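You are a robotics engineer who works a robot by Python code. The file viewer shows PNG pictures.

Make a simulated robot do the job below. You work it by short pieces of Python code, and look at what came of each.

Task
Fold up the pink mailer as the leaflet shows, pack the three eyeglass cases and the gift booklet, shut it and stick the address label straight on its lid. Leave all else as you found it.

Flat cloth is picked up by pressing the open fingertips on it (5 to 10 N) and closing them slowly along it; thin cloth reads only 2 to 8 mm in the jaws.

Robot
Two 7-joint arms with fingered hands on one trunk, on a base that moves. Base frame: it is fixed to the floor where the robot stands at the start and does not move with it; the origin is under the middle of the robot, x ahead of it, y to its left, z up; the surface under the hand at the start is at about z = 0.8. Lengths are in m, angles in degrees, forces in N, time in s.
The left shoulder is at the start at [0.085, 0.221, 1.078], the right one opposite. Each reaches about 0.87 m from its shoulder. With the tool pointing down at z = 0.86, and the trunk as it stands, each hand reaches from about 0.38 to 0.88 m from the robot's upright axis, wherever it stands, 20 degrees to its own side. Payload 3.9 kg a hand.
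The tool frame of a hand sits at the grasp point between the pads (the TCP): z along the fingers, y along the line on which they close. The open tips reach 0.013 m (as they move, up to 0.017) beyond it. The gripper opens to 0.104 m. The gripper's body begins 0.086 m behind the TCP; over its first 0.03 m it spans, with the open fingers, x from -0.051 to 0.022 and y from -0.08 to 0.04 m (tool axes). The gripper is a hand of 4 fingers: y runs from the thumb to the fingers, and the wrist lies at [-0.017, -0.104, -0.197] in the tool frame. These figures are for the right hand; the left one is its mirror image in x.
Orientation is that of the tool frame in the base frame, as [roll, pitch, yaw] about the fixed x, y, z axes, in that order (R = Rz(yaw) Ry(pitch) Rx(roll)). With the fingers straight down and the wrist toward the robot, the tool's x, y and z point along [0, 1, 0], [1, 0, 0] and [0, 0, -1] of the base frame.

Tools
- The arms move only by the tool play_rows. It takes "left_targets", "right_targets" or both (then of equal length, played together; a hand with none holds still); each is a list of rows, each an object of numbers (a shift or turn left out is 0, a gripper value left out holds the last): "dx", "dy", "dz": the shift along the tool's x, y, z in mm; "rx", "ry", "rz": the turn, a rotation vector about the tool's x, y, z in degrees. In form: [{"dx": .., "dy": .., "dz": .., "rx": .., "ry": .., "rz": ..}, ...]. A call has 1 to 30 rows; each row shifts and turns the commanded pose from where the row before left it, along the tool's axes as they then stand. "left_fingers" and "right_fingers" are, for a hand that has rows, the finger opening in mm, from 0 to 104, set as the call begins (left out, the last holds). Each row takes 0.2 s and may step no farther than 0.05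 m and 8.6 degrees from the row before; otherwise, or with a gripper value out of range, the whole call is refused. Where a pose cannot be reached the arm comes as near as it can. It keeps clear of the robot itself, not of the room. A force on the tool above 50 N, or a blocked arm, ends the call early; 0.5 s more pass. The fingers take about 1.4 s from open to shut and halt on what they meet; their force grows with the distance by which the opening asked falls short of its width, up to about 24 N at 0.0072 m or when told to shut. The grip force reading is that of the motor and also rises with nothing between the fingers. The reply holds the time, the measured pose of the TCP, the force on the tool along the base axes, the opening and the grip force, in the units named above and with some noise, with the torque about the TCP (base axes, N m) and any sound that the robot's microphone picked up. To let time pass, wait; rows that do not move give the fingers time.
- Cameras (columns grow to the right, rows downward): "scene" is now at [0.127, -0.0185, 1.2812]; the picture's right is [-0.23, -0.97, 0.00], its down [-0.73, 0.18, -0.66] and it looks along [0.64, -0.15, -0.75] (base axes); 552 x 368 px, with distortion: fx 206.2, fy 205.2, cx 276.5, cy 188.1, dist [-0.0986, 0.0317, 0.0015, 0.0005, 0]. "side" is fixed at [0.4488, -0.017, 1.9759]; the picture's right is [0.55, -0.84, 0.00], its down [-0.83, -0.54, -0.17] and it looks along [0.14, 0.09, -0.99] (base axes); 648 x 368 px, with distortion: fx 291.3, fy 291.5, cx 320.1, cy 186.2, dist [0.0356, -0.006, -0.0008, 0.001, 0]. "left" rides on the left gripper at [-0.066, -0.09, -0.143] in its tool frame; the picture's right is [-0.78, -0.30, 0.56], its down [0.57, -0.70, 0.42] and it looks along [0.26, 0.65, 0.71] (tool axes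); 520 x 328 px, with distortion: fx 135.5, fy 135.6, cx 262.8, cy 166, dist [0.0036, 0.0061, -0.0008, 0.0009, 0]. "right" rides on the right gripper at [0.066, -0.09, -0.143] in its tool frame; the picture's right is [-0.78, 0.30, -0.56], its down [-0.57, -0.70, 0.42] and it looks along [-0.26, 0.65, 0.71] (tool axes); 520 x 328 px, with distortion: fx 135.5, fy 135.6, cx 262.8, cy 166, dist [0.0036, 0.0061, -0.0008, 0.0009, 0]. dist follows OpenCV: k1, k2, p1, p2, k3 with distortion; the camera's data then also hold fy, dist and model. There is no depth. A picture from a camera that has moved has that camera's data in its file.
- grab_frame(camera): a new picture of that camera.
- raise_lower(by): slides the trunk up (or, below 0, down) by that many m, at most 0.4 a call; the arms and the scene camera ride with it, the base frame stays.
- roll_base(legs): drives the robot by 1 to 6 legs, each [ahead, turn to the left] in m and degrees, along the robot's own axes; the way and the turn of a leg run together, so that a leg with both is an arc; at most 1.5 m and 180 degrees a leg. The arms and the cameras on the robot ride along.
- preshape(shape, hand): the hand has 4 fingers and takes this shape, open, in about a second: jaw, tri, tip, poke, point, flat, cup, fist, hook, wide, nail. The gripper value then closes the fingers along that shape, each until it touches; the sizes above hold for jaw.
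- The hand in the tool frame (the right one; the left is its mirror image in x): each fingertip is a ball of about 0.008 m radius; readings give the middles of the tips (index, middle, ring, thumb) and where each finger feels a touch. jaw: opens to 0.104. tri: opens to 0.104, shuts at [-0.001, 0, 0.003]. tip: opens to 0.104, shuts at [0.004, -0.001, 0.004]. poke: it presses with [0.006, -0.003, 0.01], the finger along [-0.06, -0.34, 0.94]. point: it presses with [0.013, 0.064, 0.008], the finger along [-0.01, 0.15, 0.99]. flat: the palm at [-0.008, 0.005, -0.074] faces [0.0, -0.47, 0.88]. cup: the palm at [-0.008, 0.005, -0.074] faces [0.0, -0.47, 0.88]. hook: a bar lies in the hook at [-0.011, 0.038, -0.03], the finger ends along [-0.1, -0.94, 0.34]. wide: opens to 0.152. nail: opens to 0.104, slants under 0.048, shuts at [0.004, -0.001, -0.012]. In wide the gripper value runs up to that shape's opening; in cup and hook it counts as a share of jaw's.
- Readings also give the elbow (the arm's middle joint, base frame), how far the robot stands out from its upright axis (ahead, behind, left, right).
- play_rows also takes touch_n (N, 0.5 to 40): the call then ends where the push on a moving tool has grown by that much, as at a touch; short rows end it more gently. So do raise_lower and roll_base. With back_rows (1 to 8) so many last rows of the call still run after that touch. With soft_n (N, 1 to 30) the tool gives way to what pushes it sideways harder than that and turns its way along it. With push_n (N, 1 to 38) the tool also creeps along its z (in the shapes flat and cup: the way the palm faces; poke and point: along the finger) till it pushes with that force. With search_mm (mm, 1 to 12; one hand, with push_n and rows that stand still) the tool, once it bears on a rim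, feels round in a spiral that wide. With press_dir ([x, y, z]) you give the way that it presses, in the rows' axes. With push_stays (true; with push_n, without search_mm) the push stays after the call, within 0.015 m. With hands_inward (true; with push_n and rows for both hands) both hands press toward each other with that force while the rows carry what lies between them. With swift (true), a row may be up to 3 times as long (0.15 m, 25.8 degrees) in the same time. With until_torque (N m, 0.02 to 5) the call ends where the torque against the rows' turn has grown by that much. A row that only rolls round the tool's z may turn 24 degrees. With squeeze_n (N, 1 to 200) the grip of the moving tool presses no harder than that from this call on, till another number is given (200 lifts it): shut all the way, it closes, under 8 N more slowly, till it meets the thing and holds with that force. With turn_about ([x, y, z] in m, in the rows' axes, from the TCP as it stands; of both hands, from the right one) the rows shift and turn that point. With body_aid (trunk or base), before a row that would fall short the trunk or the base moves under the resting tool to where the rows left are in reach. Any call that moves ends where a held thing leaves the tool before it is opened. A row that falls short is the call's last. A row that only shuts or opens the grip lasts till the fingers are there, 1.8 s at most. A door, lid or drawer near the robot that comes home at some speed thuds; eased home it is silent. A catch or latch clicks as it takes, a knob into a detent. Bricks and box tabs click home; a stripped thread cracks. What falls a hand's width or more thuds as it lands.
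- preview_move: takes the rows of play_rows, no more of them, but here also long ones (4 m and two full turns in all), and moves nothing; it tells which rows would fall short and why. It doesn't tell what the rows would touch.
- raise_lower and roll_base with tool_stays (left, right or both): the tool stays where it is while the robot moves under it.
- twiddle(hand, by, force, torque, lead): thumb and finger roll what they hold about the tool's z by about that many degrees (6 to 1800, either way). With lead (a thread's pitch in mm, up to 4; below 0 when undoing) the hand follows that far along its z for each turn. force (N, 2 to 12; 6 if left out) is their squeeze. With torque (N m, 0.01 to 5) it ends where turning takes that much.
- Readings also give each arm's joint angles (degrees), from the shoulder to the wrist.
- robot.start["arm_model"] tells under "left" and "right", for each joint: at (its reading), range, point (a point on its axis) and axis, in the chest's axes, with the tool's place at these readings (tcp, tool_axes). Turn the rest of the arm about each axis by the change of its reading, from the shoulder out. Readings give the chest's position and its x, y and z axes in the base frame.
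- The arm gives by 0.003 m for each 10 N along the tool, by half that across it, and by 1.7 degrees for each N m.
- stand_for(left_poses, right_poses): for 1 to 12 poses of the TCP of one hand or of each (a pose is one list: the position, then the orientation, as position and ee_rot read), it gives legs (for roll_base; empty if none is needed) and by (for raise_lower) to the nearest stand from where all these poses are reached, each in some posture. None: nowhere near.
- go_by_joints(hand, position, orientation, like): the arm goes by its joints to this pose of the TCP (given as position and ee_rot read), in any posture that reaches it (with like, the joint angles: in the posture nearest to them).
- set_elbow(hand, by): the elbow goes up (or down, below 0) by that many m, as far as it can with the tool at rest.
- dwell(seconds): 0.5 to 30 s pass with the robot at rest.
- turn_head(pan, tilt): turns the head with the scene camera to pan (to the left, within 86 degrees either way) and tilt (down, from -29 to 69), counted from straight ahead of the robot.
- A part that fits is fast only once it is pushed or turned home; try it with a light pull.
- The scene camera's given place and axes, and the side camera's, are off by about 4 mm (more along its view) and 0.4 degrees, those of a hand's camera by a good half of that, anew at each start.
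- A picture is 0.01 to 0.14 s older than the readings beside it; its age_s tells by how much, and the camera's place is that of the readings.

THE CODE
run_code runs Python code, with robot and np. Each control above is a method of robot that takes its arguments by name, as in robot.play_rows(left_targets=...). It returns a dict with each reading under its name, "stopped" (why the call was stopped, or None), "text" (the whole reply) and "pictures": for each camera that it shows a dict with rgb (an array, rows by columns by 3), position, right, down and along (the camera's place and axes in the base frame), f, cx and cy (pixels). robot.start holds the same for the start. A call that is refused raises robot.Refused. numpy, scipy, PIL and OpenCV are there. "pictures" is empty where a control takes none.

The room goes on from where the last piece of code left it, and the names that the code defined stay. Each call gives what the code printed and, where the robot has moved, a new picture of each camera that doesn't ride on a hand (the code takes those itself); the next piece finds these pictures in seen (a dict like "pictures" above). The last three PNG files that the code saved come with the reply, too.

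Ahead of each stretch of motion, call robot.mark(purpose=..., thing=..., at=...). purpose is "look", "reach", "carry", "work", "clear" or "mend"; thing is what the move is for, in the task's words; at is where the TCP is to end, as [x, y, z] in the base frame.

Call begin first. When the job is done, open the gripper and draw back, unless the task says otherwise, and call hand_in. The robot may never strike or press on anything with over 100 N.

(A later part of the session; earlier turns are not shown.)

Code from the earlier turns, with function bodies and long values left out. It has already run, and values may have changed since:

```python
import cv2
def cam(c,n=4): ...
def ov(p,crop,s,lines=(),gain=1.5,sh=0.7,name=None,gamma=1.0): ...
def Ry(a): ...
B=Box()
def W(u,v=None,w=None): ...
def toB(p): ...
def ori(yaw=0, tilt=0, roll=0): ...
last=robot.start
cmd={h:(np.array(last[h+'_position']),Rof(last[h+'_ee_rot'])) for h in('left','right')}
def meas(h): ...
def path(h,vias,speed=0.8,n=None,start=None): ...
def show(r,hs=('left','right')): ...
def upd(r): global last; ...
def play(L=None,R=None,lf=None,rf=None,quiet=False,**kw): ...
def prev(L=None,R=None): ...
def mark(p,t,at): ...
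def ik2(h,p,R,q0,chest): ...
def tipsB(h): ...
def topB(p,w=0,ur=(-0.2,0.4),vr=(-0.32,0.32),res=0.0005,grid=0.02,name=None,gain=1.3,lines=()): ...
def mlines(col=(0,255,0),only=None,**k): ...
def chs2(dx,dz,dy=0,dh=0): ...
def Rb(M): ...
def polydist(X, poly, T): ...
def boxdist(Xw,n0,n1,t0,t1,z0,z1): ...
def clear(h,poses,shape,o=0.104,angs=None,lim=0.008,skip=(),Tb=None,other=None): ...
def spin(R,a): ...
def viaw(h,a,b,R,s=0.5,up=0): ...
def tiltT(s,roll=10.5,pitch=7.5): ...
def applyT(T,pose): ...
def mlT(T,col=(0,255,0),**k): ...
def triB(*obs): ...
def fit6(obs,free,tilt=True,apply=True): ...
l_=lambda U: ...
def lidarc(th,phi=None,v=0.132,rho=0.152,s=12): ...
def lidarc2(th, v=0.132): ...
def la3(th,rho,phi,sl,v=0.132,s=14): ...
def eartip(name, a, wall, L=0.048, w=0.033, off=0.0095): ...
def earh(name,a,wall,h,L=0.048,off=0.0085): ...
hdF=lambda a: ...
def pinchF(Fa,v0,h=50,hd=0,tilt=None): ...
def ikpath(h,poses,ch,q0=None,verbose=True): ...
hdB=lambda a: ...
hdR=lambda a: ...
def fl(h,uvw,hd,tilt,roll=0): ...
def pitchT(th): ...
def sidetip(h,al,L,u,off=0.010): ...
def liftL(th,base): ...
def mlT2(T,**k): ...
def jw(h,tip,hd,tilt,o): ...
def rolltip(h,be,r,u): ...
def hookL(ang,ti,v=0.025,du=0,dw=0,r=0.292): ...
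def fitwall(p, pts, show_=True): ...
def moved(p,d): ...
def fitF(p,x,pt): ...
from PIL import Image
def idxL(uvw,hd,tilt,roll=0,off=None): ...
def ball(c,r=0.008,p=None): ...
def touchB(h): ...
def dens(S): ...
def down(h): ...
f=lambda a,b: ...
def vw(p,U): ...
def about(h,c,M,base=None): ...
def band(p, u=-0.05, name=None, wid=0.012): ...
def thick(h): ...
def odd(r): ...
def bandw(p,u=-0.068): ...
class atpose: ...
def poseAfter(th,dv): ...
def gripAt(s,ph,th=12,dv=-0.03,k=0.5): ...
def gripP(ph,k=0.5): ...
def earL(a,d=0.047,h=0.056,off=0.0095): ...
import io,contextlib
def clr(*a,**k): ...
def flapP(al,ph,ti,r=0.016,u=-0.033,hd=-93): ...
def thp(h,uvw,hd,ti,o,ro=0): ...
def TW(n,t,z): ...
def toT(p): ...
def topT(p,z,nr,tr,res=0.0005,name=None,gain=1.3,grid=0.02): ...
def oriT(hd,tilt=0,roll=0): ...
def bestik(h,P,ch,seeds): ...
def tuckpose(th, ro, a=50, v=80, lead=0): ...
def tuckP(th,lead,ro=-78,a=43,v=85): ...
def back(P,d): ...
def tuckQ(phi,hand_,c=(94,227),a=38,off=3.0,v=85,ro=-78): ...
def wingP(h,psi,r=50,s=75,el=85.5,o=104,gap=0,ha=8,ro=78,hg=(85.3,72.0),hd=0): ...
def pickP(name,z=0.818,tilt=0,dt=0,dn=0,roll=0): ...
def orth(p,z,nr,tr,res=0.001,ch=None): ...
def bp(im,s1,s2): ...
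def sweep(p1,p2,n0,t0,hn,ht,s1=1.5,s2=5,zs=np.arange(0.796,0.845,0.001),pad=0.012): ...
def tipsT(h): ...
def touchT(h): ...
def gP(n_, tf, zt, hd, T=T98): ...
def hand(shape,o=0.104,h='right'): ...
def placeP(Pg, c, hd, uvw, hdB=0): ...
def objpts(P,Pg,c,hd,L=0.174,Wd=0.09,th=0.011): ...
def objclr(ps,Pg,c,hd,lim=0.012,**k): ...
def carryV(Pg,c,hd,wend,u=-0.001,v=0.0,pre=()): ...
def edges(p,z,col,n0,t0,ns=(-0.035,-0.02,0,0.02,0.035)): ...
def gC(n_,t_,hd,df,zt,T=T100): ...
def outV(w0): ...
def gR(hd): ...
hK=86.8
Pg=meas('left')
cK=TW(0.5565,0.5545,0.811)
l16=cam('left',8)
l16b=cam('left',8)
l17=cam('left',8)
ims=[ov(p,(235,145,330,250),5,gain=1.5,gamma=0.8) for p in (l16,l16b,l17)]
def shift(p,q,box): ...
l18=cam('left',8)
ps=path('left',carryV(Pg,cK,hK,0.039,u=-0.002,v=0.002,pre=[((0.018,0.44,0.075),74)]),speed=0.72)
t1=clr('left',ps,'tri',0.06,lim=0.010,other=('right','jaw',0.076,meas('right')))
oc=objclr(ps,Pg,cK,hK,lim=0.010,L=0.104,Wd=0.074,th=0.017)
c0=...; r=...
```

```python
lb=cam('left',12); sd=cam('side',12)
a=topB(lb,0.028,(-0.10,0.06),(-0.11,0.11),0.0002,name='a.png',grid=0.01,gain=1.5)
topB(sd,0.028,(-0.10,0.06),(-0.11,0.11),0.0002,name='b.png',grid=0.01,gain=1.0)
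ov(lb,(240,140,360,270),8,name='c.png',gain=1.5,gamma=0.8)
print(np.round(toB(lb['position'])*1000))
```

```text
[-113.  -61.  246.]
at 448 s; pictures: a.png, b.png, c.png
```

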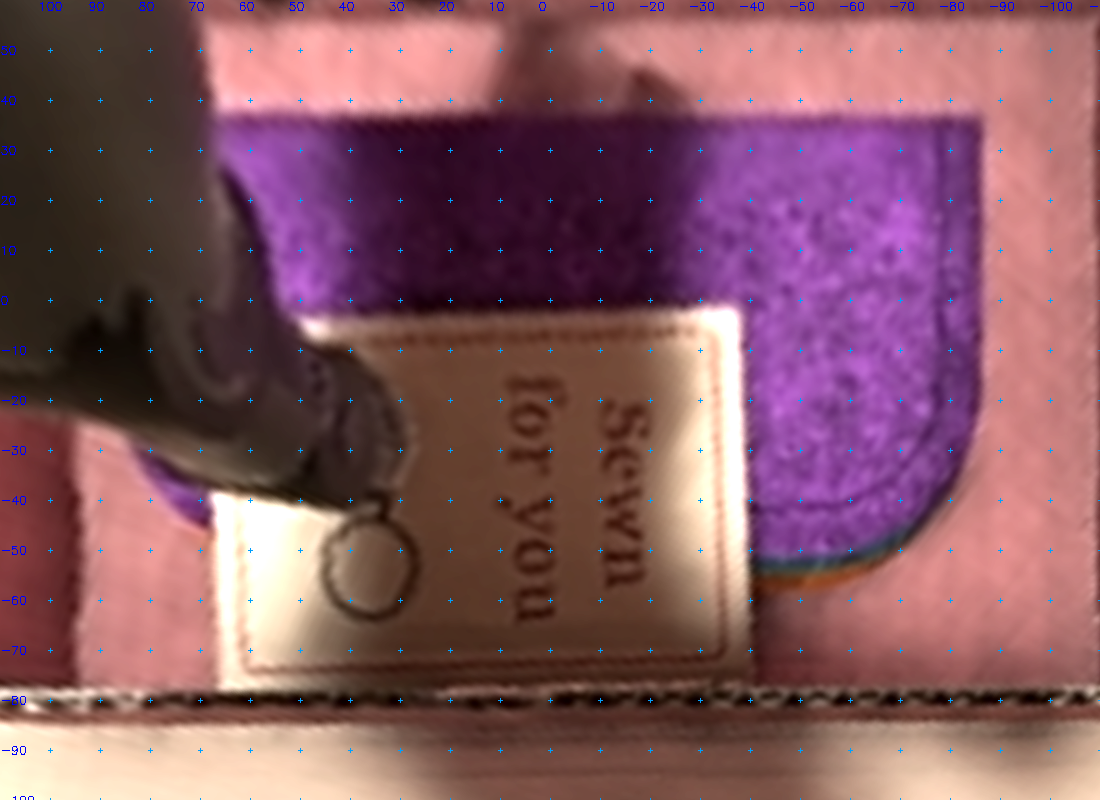

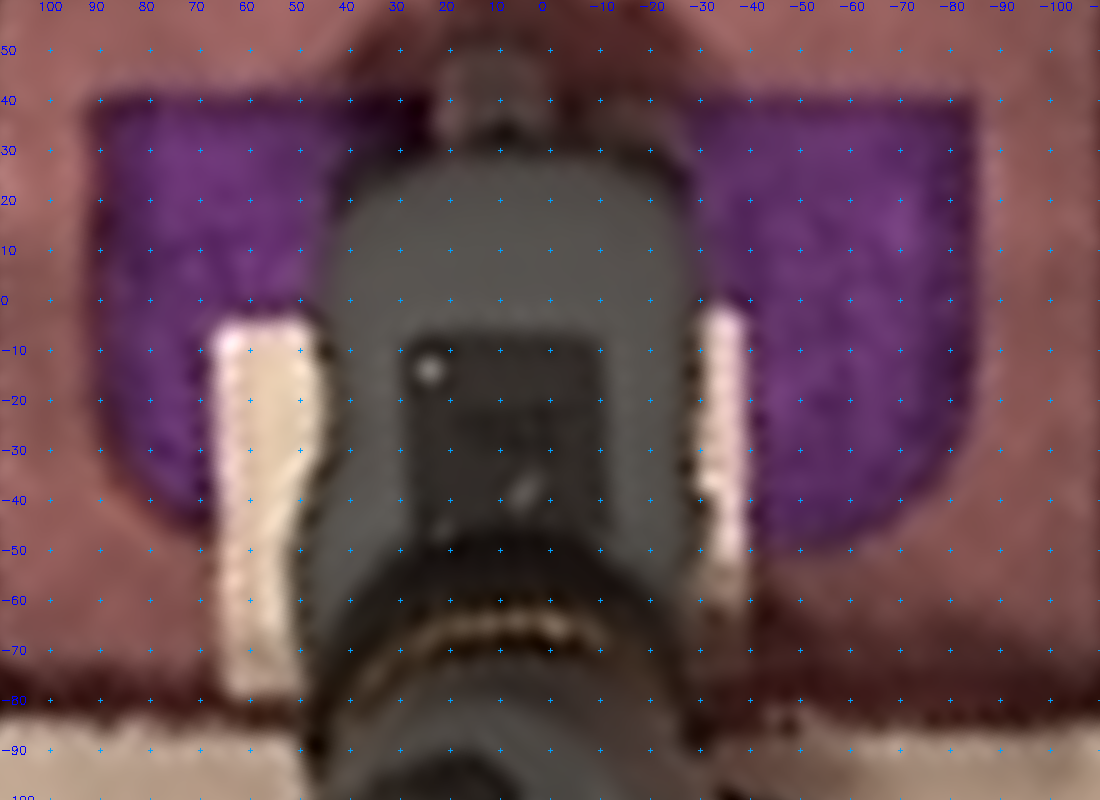

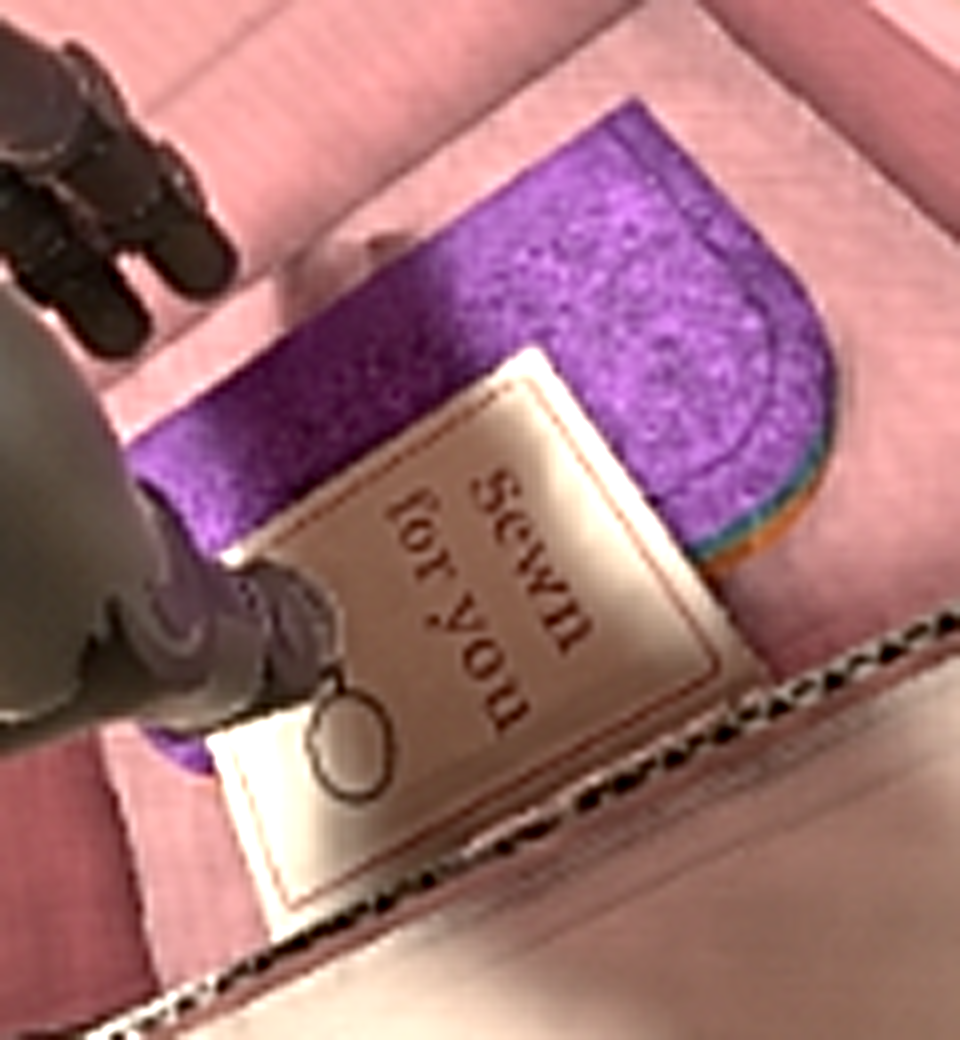

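```python
mark('mend','gift booklet',W(-0.052,0.014,0.032))
r=upd(robot.preshape(shape='wide',hand='left')); show(r,('left',)); print(np.array(last['left_fingertips'])*1000)
R_=ori(-88.3,2,4)
Pk=(W(-0.053,0.0135,0.037),R_)
V=[(W(-0.036,0.011,0.103),ori(-45,1,2)),(W(-0.048,0.0135,0.09),ori(-80,2,4)),(W(-0.052,0.0135,0.066),R_),(Pk[0]+[0,0,0.012],R_)]
ps=path('left',V,speed=0.9); print(len(ps))
t1=clr('left',ps+[Pk,(Pk[0]+W(0.037,-0.008,0.003)-B.c,R_)],'jaw',0.122,lim=0.012,other=('right','jaw',0.076,meas('right')))
r=prev(L=ps+[Pk])
```

```text
t 449.0 stopped None
  left B [-18.9   7.1 104.4] err [ 1.8 -0.7  0. ] ang 0.1 F [-0.1  0.4  0.2] M [0.01 0.01 0.03] w 0.144 gf 0.0 q [ 16.  16. -55. 124.  -9. -97.  52.]
[[-15.1  79.2 -12.2]
 [ 12.   82.7 -12.6]
 [ 36.8  78.  -13. ]
 [ -0.1 -81.9 -11.4]]
13
    left ('index', 'F') [(12, 10), (13, 9)]
    left ('thumb', 'F') [(13, 11)]
every row is in reach
left fingertips at the last pose, as now bent (base frame): [[0.43, -0.164, 0.855], [0.454, -0.173, 0.856], [0.48, -0.179, 0.86], [0.488, -0.008, 0.85]]
at 449 s; pictures: scene, side
```

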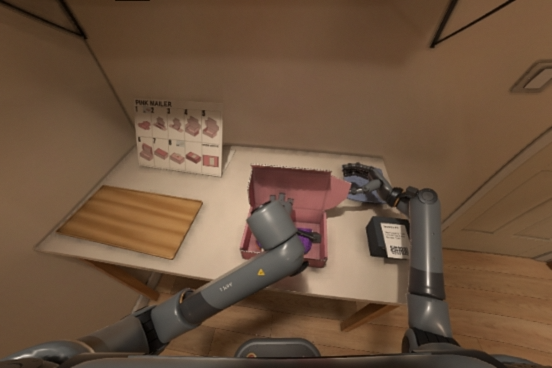

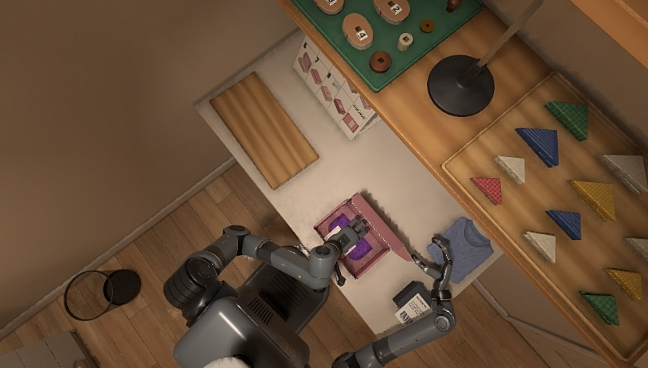

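```python
r=play(L=ps,lf=116,squeeze_n=200)
print(np.array(last['left_fingertips'])*1000); print(np.round(tipsB('left'),1))
lb2=cam('left',10); print(np.round(toB(lb2['position'])*1000))
topB(lb2,0.028,(-0.10,0.06),(-0.11,0.11),0.0002,name='a.png',grid=0.01,gain=1.5)
ov(lb2,(190,90,400,300),5,name='c.png',gain=1.5,gamma=0.8)
```

```text
t 452.2 stopped None
  left B [-51.4  11.8  48. ] err [ 1.6 -1.7 -1. ] ang 0.2 F [ 0.5 -1.   1. ] M [0.03 0.01 0.  ] w 0.1168 gf 0.0 q [ 22.  38. -46. 124.  62. -70. -33.]
  right B [ 164.9 -183.1  144.6] err [-1.3 -0.6 -0.9] ang 0.2 F [ 0.1 -0.4  0.2] M [ 0.    0.02 -0.02] w 0.0771 gf 0.1 q [  5.  13.  19. 101.  84. -63.  12.]
  > left joints allow a turn about the tool's z of: [190.0, -130.0]
[[-13.   64.3  -0.9]
 [ 11.1  66.4   1.3]
 [ 35.   66.   -3.4]
 [  0.9 -65.7  -2.7]]
[[-62.8 -52.8  50.1]
 [-38.6 -54.3  49.7]
 [-15.1 -53.1  56. ]
 [-52.4  77.5  48.6]]
[-129.  104.  185.]
at 452 s; pictures: scene, side, a.png, c.png
```

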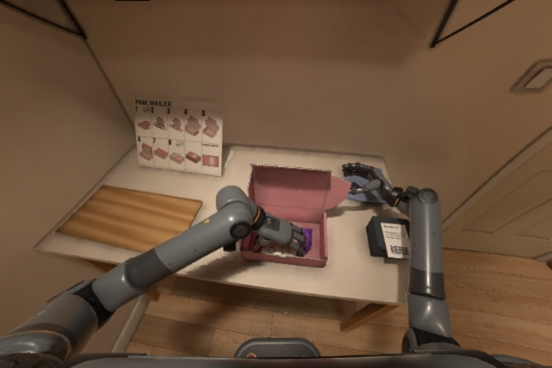

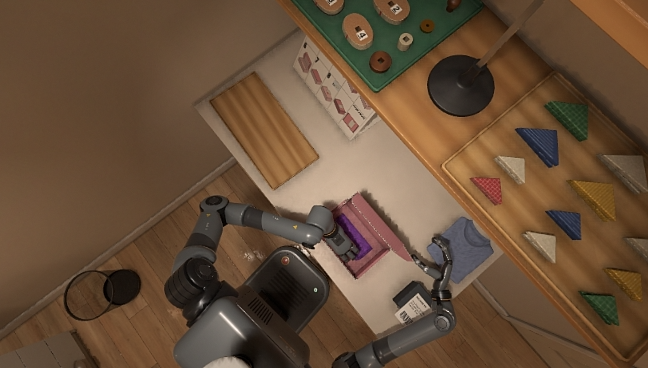

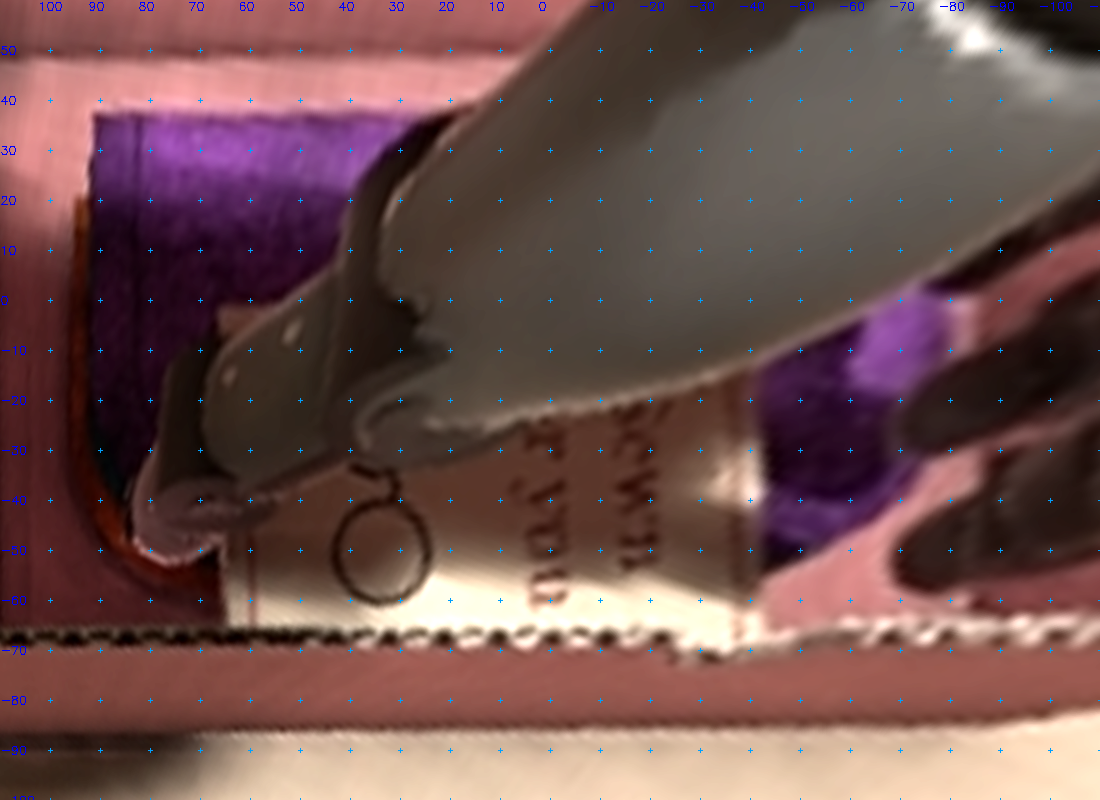

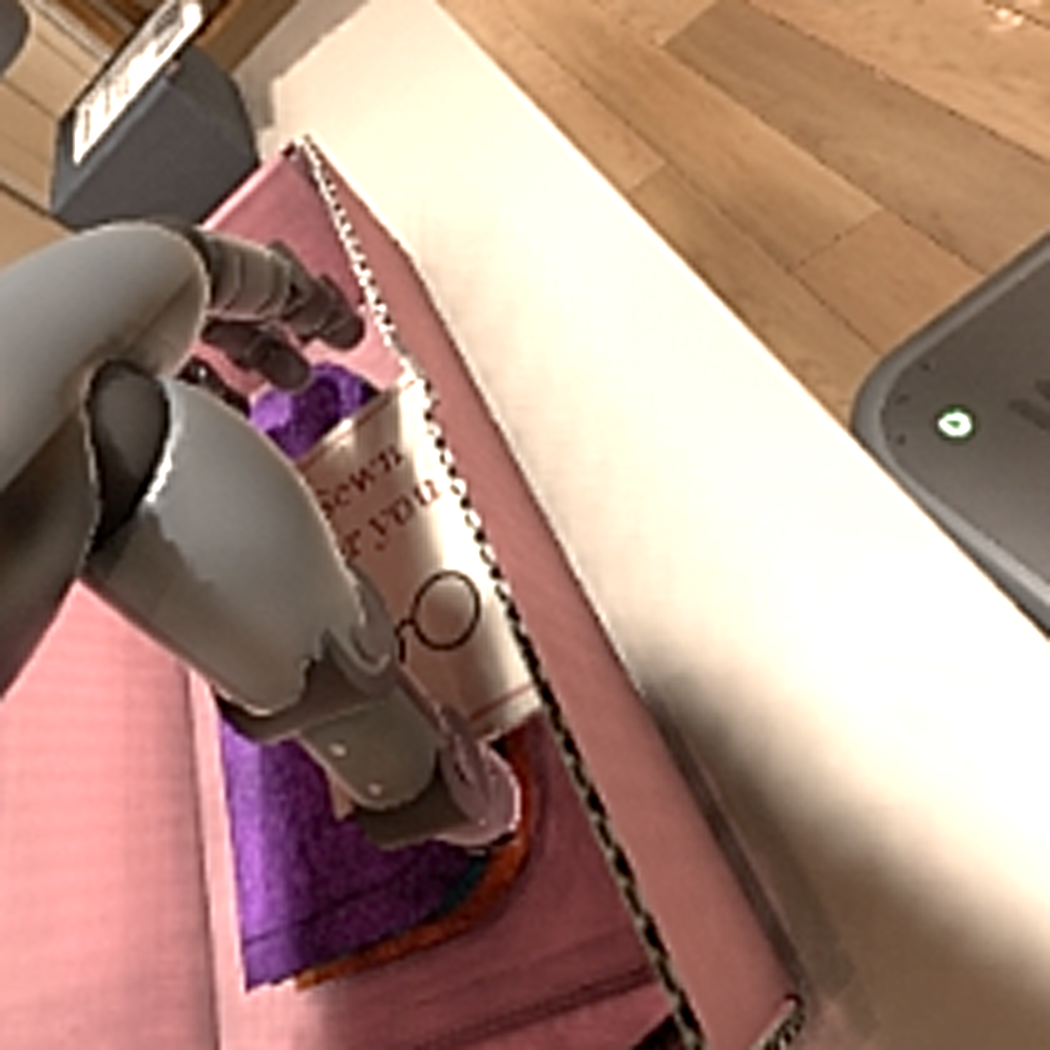

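```python
R_=ori(-88.3,4,4); err=meas('left')[0]-cmd['left'][0]
Pk=(W(-0.0535,0.013,0.0338)-0.6*err,R_)
ps=path('left',[Pk],n=3)
r=play(L=ps,touch_n=2.5); print(np.round(tipsB('left'),1),thick('left'))
if not r['stopped']:
    r=play(L=[cmd['left']]*5,lf=85,squeeze_n=5); print(np.round(tipsB('left'),1),thick('left'))
lb3=cam('left',8)
ov(lb3,(190,90,400,300),5,name='c.png',gain=1.5,gamma=0.8)
```

```text
t 453.3 stopped None
  left B [-53.5  12.5  33.5] err [ 1.  -1.5 -0.9] ang 0.5 F [-0.7  0.4 -0.8] M [0.01 0.   0.03] w 0.1168 gf 0.1 q [ 20.  38. -46. 123.  62. -67. -36.]
  right B [ 165.1 -183.2  144.5] err [-1.2 -0.7 -1. ] ang 0.2 F [-0.3  0.3  0.7] M [ 0.   -0.01  0.02] w 0.0771 gf 0.1 q [  5.  13.  19. 101.  84. -63.  12.]
  > left joints allow a turn about the tool's z of: [190.0, -120.0]
[[-64.5 -52.   37.8]
 [-40.3 -53.4  37.3]
 [-16.8 -51.9  43.5]
 [-54.7  78.2  31.9]] None
t 454.8 stopped None
  left B [-52.6  13.1  36.8] err [ 1.8 -0.9  2.4] ang 0.3 F [-0.1  1.2  4.7] M [-0.24 -0.04 -0.01] w 0.0906 gf 5.1 q [ 20.  39. -46. 123.  63. -67. -36.]
  right B [ 164.7 -183.   144.7] err [-1.5 -0.5 -0.8] ang 0.2 F [ 0.9 -0.9 -0.3] M [-0.02  0.    0.  ] w 0.0771 gf 0.0 q [  5.  13.  19. 101.  84. -63.  12.]
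  > left_mean force: [0.18, 0.76, 2.68]
  > left_touch: [[-0.0119, 0.052, 0.0099], [0.013, 0.0541, 0.0112], -, [0.0006, -0.0485, 0.0015]]
  > right_mean force: [-0.17, 0.06, 0.09]
  > left joints allow a turn about the tool's z of: [190.0, -120.0]
[[-63.3 -39.3  35.3]
 [-39.4 -40.6  38.5]
 [-17.7 -32.2  41.7]
 [-54.   68.8  31.5]] [(-62.3, -39.8, 30.0), (-37.3, -41.2, 30.6), None, (-53.2, 61.4, 31.7)]
at 455 s; pictures: scene, side, c.png
```

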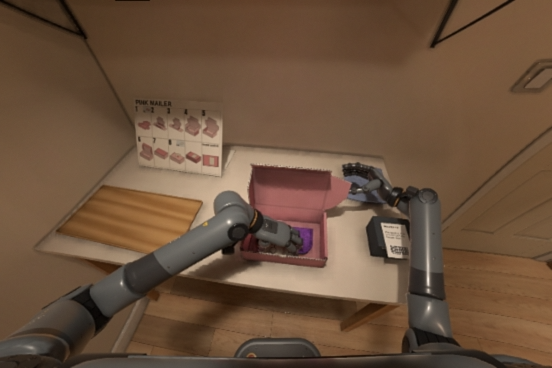

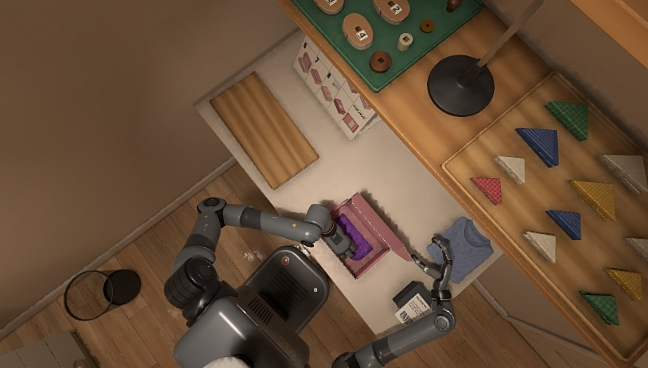

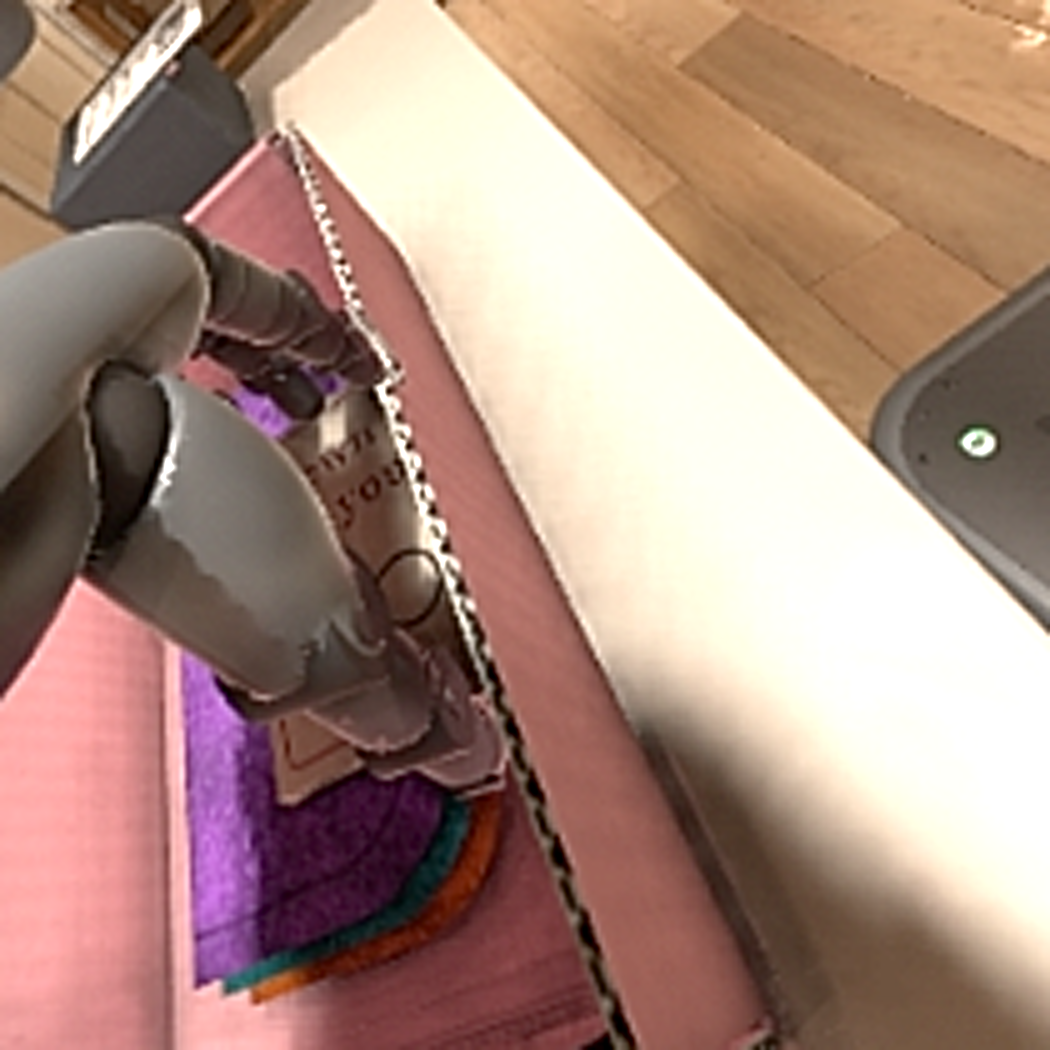

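```python
pm,Rm=meas('left'); R2=ori(-88.8,1.3,4)
def sh(du,dv,dw,R): return (pm+W(du/1000,dv/1000,dw/1000)-B.c,R)
Rh=ori(-88.5,2.6,4)
ps=[sh(-0.5,0,0,Rh),sh(0,0,2.0,R2),sh(4,-0.5,2.4,R2),sh(12,-2,2.4,R2),sh(22,-4,2.4,R2),sh(31,-5.5,2.4,R2),sh(35,-6,2.4,R2)]
t1=clr('left',ps,'jaw',0.1,lim=0.006)
r=play(L=ps); print(np.round(tipsB('left'),1),thick('left'))
lb4=cam('left',8); sd=cam('side',8)
ov(lb4,(190,90,400,300),5,name='c.png',gain=1.5,gamma=0.8)
topB(lb4,0.03,(-0.10,0.08),(-0.12,0.12),0.00025,name='a.png',grid=0.01,gain=1.5)
```

```text
left clear
t 456.5 stopped None
  left B [-17.    6.7  38.8] err [ 0.6 -0.4 -0.4] ang 0.7 F [-1.3  0.   2.8] M [-0.16  0.08 -0.04] w 0.0911 gf 5.0 q [ 27.  35. -47. 116.  64. -70. -36.]
  right B [ 164.7 -183.3  144.7] err [-1.5 -0.8 -0.8] ang 0.2 F [-0.7  0.6  0.3] M [-0.04  0.02  0.  ] w 0.0771 gf 0.1 q [  5.  13.  19. 101.  84. -63.  12.]
  > left_touch: [[-0.0124, 0.0519, 0.0095], [0.0135, 0.0568, 0.0118], -, [-0.0009, -0.048, 0.0026]]
  > left joints allow a turn about the tool's z of: [180.0, -120.0]
[[-28.  -45.5  35.1]
 [ -4.6 -46.9  37.3]
 [ 17.6 -39.   41.3]
 [-18.4  61.7  33.8]] [(-27.6, -45.7, 30.1), (-1.5, -50.1, 29.5), None, (-18.8, 54.6, 34.7)]
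at 457 s; pictures: scene, side, c.png, a.png
```

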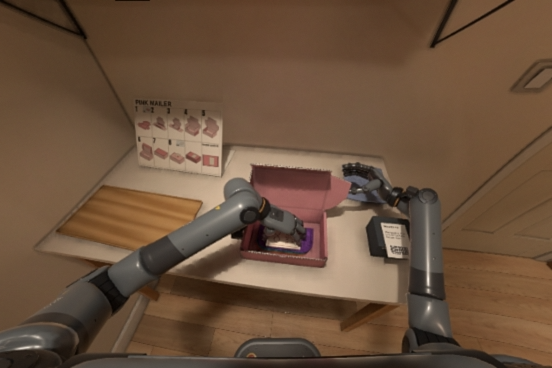

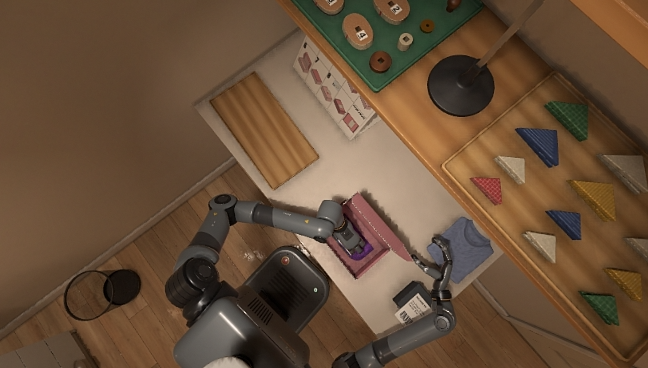

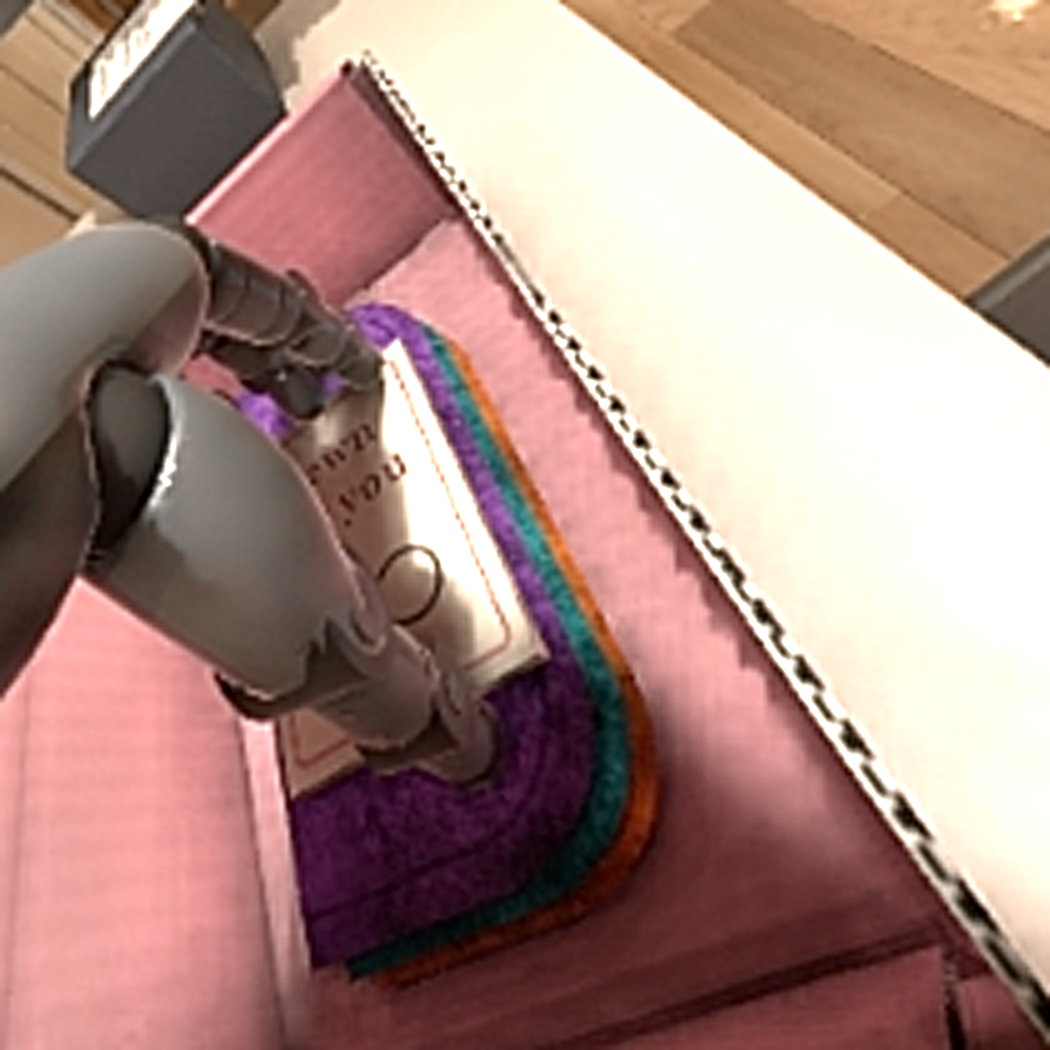

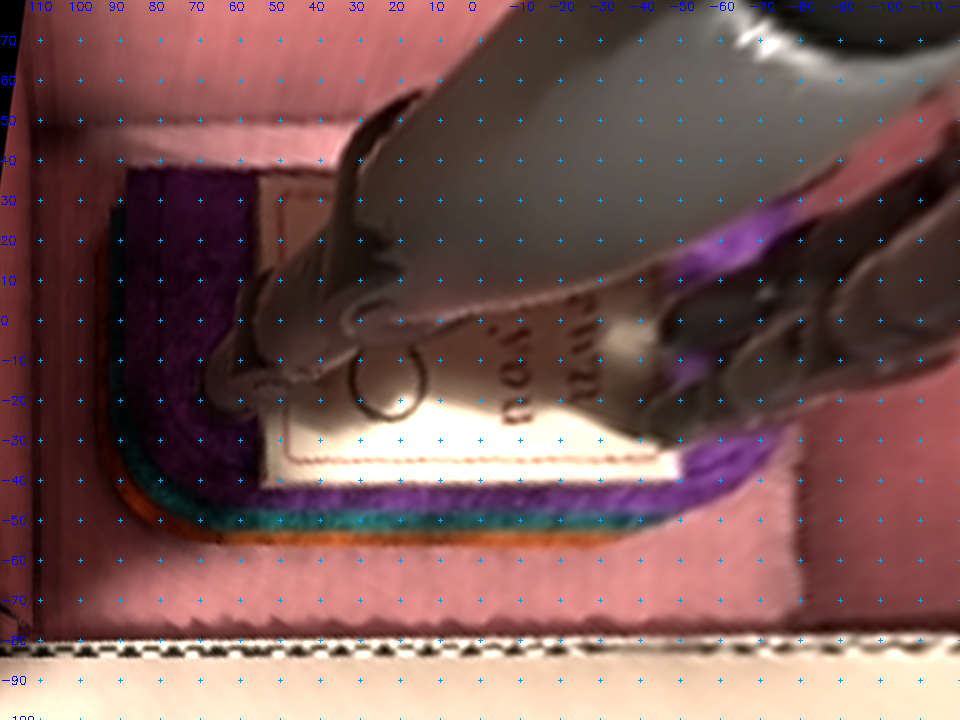

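```python
HG=np.array([86.0,72.5])
def lidfr(al):
    # lid elevation al (deg, 0 = shut): unit along lid (from hinge), outer normal; in box u,v,w
    a=np.radians(al); return np.array([-np.cos(a),0,np.sin(a)]),np.array([np.sin(a),0,np.cos(a)])
def lidang(al): return 180-al-85
seedsR=[list(last['right_joint angles']),[-14,21,-54,121,-31,-72,56],[20,30,-30,80,-30,50,130],[10,20,0,90,0,60,0],[10,30,30,90,120,-60,0]]
seedsL=[[13,17,-57,115,-11,-85,56],[20,38,-46,123,62,-67,-36],[40,38,-79,118,7,-77,87]]
def chk(h,P,c_,sd_):
    o=[ik2(h,P[0],P[1],np.array(q,float),c_) for q in sd_]; o.sort(key=lambda x:round(x[1],3)); return np.round(o[0][0]).astype(int).tolist(),round(float(o[0][1]),3)
Wsq=(W(0.0925,-0.075,0.153),Rb(Ry(-8))@ori(0,0,78))
def rotlid(P,d): return about('right',(HG[0]/1000,0,HG[1]/1000),Ry(-d),base=P)
tests={'L hold':('left',(W(-0.081,0.035,0.052),ori(0,8))),'L over':('left',(W(-0.081,0.035,0.10),ori(0,5))),
 'L tuck0':('left',(W(0.0,-0.02,0.25),ori(0,-10))),'L tuck1':('left',(W(-0.04,-0.02,0.125),ori(0,12))),'L shut':('left',(W(-0.05,-0.02,0.065),ori(0,35))),
 'R wing0':('right',wingP('right',0,o=76)),'R sq':('right',Wsq),'R 45':('right',rotlid(Wsq,50)),
 'R back':('right',(W(0.062,-0.10,0.05),Rb(Ry(0))@ori(0,0,60))),
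 'R label':('right',(TW(0.485,-0.29,0.876),oriT(0,70,0))),'R place':('right',(W(-0.03,-0.02,0.12),ori(0,50,0)))}
for dx,dz in ((0,0),(0,0.07),(-0.06,0),(-0.1,0)):
    c_=chs2(dx,dz);print(dx,dz)
    for k,(h,P) in tests.items(): print('   ',k,chk(h,P,c_,seedsL if h=='left' else seedsR))
```

```text
0 0
    L hold ([5, 33, -66, 132, -23, -83, 65], 0.0)
    L over ([13, 33, -66, 139, -13, -95, 65], 0.0)
    L tuck0 ([92, 48, -77, 129, 70, -84, 94], 0.0)
    L tuck1 ([49, 36, -84, 134, 1, -98, 93], 0.0)
    L shut ([17, 31, -83, 117, -52, -79, 90], 0.0)
    R wing0 ([-1, 28, 6, 106, 96, -47, 14], 0.0)
    R sq ([-8, 31, -10, 120, 82, -30, 26], 0.0)
    R 45 ([-12, 27, -5, 103, 150, -51, -80], 0.0)
    R back ([-3, 59, -39, 116, 27, -7, 86], 0.0)
    R label ([-22, 75, -50, 105, -96, -85, 154], 0.0)
    R place ([-3, 32, -60, 139, 111, 77, -110], 0.0)
0 0.07
    L hold ([1, 33, -67, 121, -28, -72, 70], 0.0)
    L over ([6, 33, -66, 129, -20, -82, 66], 0.0)
    L tuck0 ([80, 44, -80, 128, 56, -85, 95], 0.0)
    L tuck1 ([37, 34, -85, 124, -11, -89, 90], 0.0)
    L shut ([16, 30, -85, 105, -57, -75, 100], 0.0)
    R wing0 ([-1, 28, 3, 95, 106, -45, -2], 0.0)
    R sq ([-7, 29, -11, 110, 98, -29, 6], 0.0)
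    R 45 ([-7, 26, -10, 86, 156, -60, -91], 0.0)
    R back ([-1, 52, -43, 106, 41, -3, 68], 0.0)
    R label ([-17, 64, -54, 89, -101, -86, 159], 0.0)
    R place ([-2, 32, -64, 127, 107, 77, -98], 0.0)
-0.06 0
    L hold ([15, 34, -63, 126, -13, -81, 66], 0.0)
    L over ([22, 35, -61, 132, -2, -91, 66], 0.0)
    L tuck0 ([90, 46, -77, 118, 69, -82, 85], 0.0)
    L tuck1 ([56, 39, -83, 127, 9, -88, 94], 0.0)
    L shut ([27, 33, -82, 112, -43, -77, 94], 0.0)
    R wing0 ([10, 28, 4, 93, 97, -46, 11], 0.0)
    R sq ([3, 29, -10, 109, 84, -31, 25], 0.0)
    R 45 ([-1, 26, -7, 92, 151, -51, -80], 0.0)
    R back ([8, 55, -39, 109, 50, -11, 68], 0.0)
    R label ([-27, 66, -35, 123, 84, 69, -46], 0.0)
    R place ([13, 33, -69, 113, -64, -81, 93], 0.0)
-0.1 0
    L hold ([22, 35, -62, 121, -6, -78, 68], 0.0)
    L over ([28, 36, -59, 127, 4, -87, 67], 0.0)
    L tuck0 ([90, 43, -76, 109, 69, -80, 80], 0.0)
    L tuck1 ([60, 40, -83, 121, 13, -83, 93], 0.0)
    L shut ([34, 33, -83, 108, -37, -75, 97], 0.0)
    R wing0 ([18, 30, 1, 83, 101, -46, 8], 0.0)
    R sq ([11, 30, -12, 100, 89, -30, 22], 0.0)
    R 45 ([7, 26, -8, 83, 152, -52, -81], 0.0)
    R back ([16, 53, -41, 102, 61, -13, 60], 0.0)
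    R label ([-24, 60, -30, 119, 85, 62, -47], 0.0)
    R place ([21, 34, -70, 109, -58, -81, 96], 0.0)
at 457 s; pictures: none, as the robot has not moved
```

```python
c0=cmd['left']; pb=toB(c0[0])
rel=[(c0[0]+[0,0,0.001],c0[1]),(c0[0]+[0,0,0.005],c0[1]),(c0[0]+[0,0,0.018],c0[1])]
Hold=(W(-0.0815,0.036,0.052),ori(3,5))
V=[(W(-0.022,0.012,0.085),ori(-72,1,3)),(W(-0.055,0.026,0.102),ori(-30,2,1)),(W(-0.078,0.035,0.098),ori(-3,4)),(W(-0.0815,0.036,0.075),Hold[1]),Hold]
ps=path('left',V,start=rel[-1],speed=0.9); print(len(ps))
for i,p in enumerate(ps):
    o_=max(0.036,0.116-0.012*i)
    s_=io.StringIO()
    with contextlib.redirect_stdout(s_): t=clr('left',[p],'jaw',o_,lim=0.010)
    if 'clear' not in t: print(i,np.round(toB(p[0])*1000),t)
r=prev(L=rel+ps)
for al in (55,50,45,40):
    print(al); clr('left',[Hold],'jaw',0.003,angs={'lid':lidang(al),'wR':95},lim=0.025,skip=('F',))
```

```text
14
every row is in reach
left fingertips at the last pose, as now bent (base frame): [[0.494, -0.084, 0.855], [0.501, -0.062, 0.855], [0.499, -0.038, 0.857], [0.393, -0.047, 0.847]]
55
    left clear
50
    left clear
45
    left ('wrist', 'tuck') [(0, 23)]
    left ('palm', 'tuck') [(0, 18)]
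40
    left ('wrist', 'tuck') [(0, 14)]
    left ('palm', 'tuck') [(0, 2)]
    left ('index', 'tuck') [(0, 24)]
    left ('middle', 'tuck') [(0, 24)]
    left ('ring', 'tuck') [(0, 23)]
    left ('thumb', 'tuck') [(0, 15)]
at 457 s; pictures: scene, side
```

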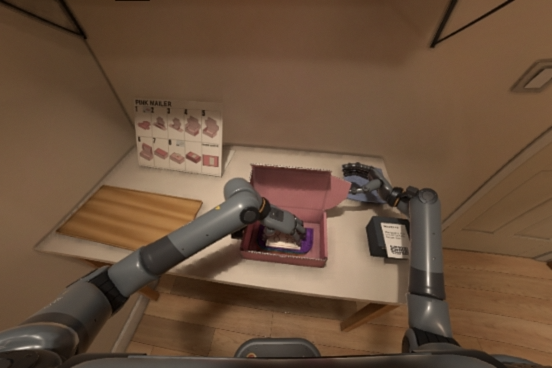

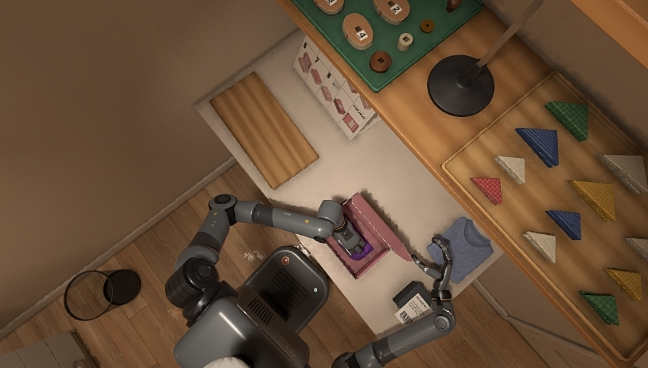

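```python
Hold=(W(-0.0815,0.036,0.052),ori(-6,5))
V=[(W(-0.022,0.012,0.085),ori(-72,1,3)),(W(-0.055,0.026,0.100),ori(-35,2,1)),(W(-0.078,0.035,0.095),ori(-10,3)),(W(-0.0815,0.036,0.075),Hold[1]),Hold]
ps=path('left',V,start=rel[-1],speed=0.9); print(len(ps))
r=prev(L=rel+ps)
if 'every row is in reach' in r['text']:
    mark('clear','gift booklet',rel[-1][0])
    r=play(L=rel,lf=116,squeeze_n=200,quiet=True); print(r['stopped'],odd(r))
    mark('reach','front wall of the mailer',Hold[0])
    r=play(L=ps,lf=32); print(np.round(tipsB('left'),1),thick('left'))
    S8={c:cam(c,4) for c in ('scene','left','side')}
    ov(S8['left'],(100,20,460,328),3,lines=mlines(only=('lid','wR','F','Bk')),name='a.png',gain=1.3)
    topB(S8['side'],0.03,(-0.13,0.14),(-0.2,0.16),0.0004,name='b.png')
```

```text
13
every row is in reach
left fingertips at the last pose, as now bent (base frame): [[0.489, -0.092, 0.855], [0.5, -0.071, 0.855], [0.501, -0.047, 0.857], [0.396, -0.039, 0.847]]
None []
t 460.6 stopped None
  left B [-81.2  32.7  52.3] err [ 0.3 -3.3  0.3] ang 0.5 F [-0.  -0.2  0. ] M [-0.02 -0.03 -0.02] w 0.0308 gf 0.0 q [ -2.  27. -59. 132. -20. -80.  50.]
  right B [ 165.1 -183.2  144.5] err [-1.2 -0.7 -1. ] ang 0.2 F [-0.4  0.2  0.2] M [-0.02  0.    0.  ] w 0.0771 gf 0.0 q [  5.  13.  19. 101.  84. -63.  12.]
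  > left joints allow a turn about the tool's z of: [300.0, -70.0]
[[ -58.9   21.2   49.8]
 [ -56.7   41.9   50.5]
 [ -54.1   61.4   53.7]
 [-105.    35.3   46.6]] None
at 461 s; pictures: scene, side, a.png, b.png
```

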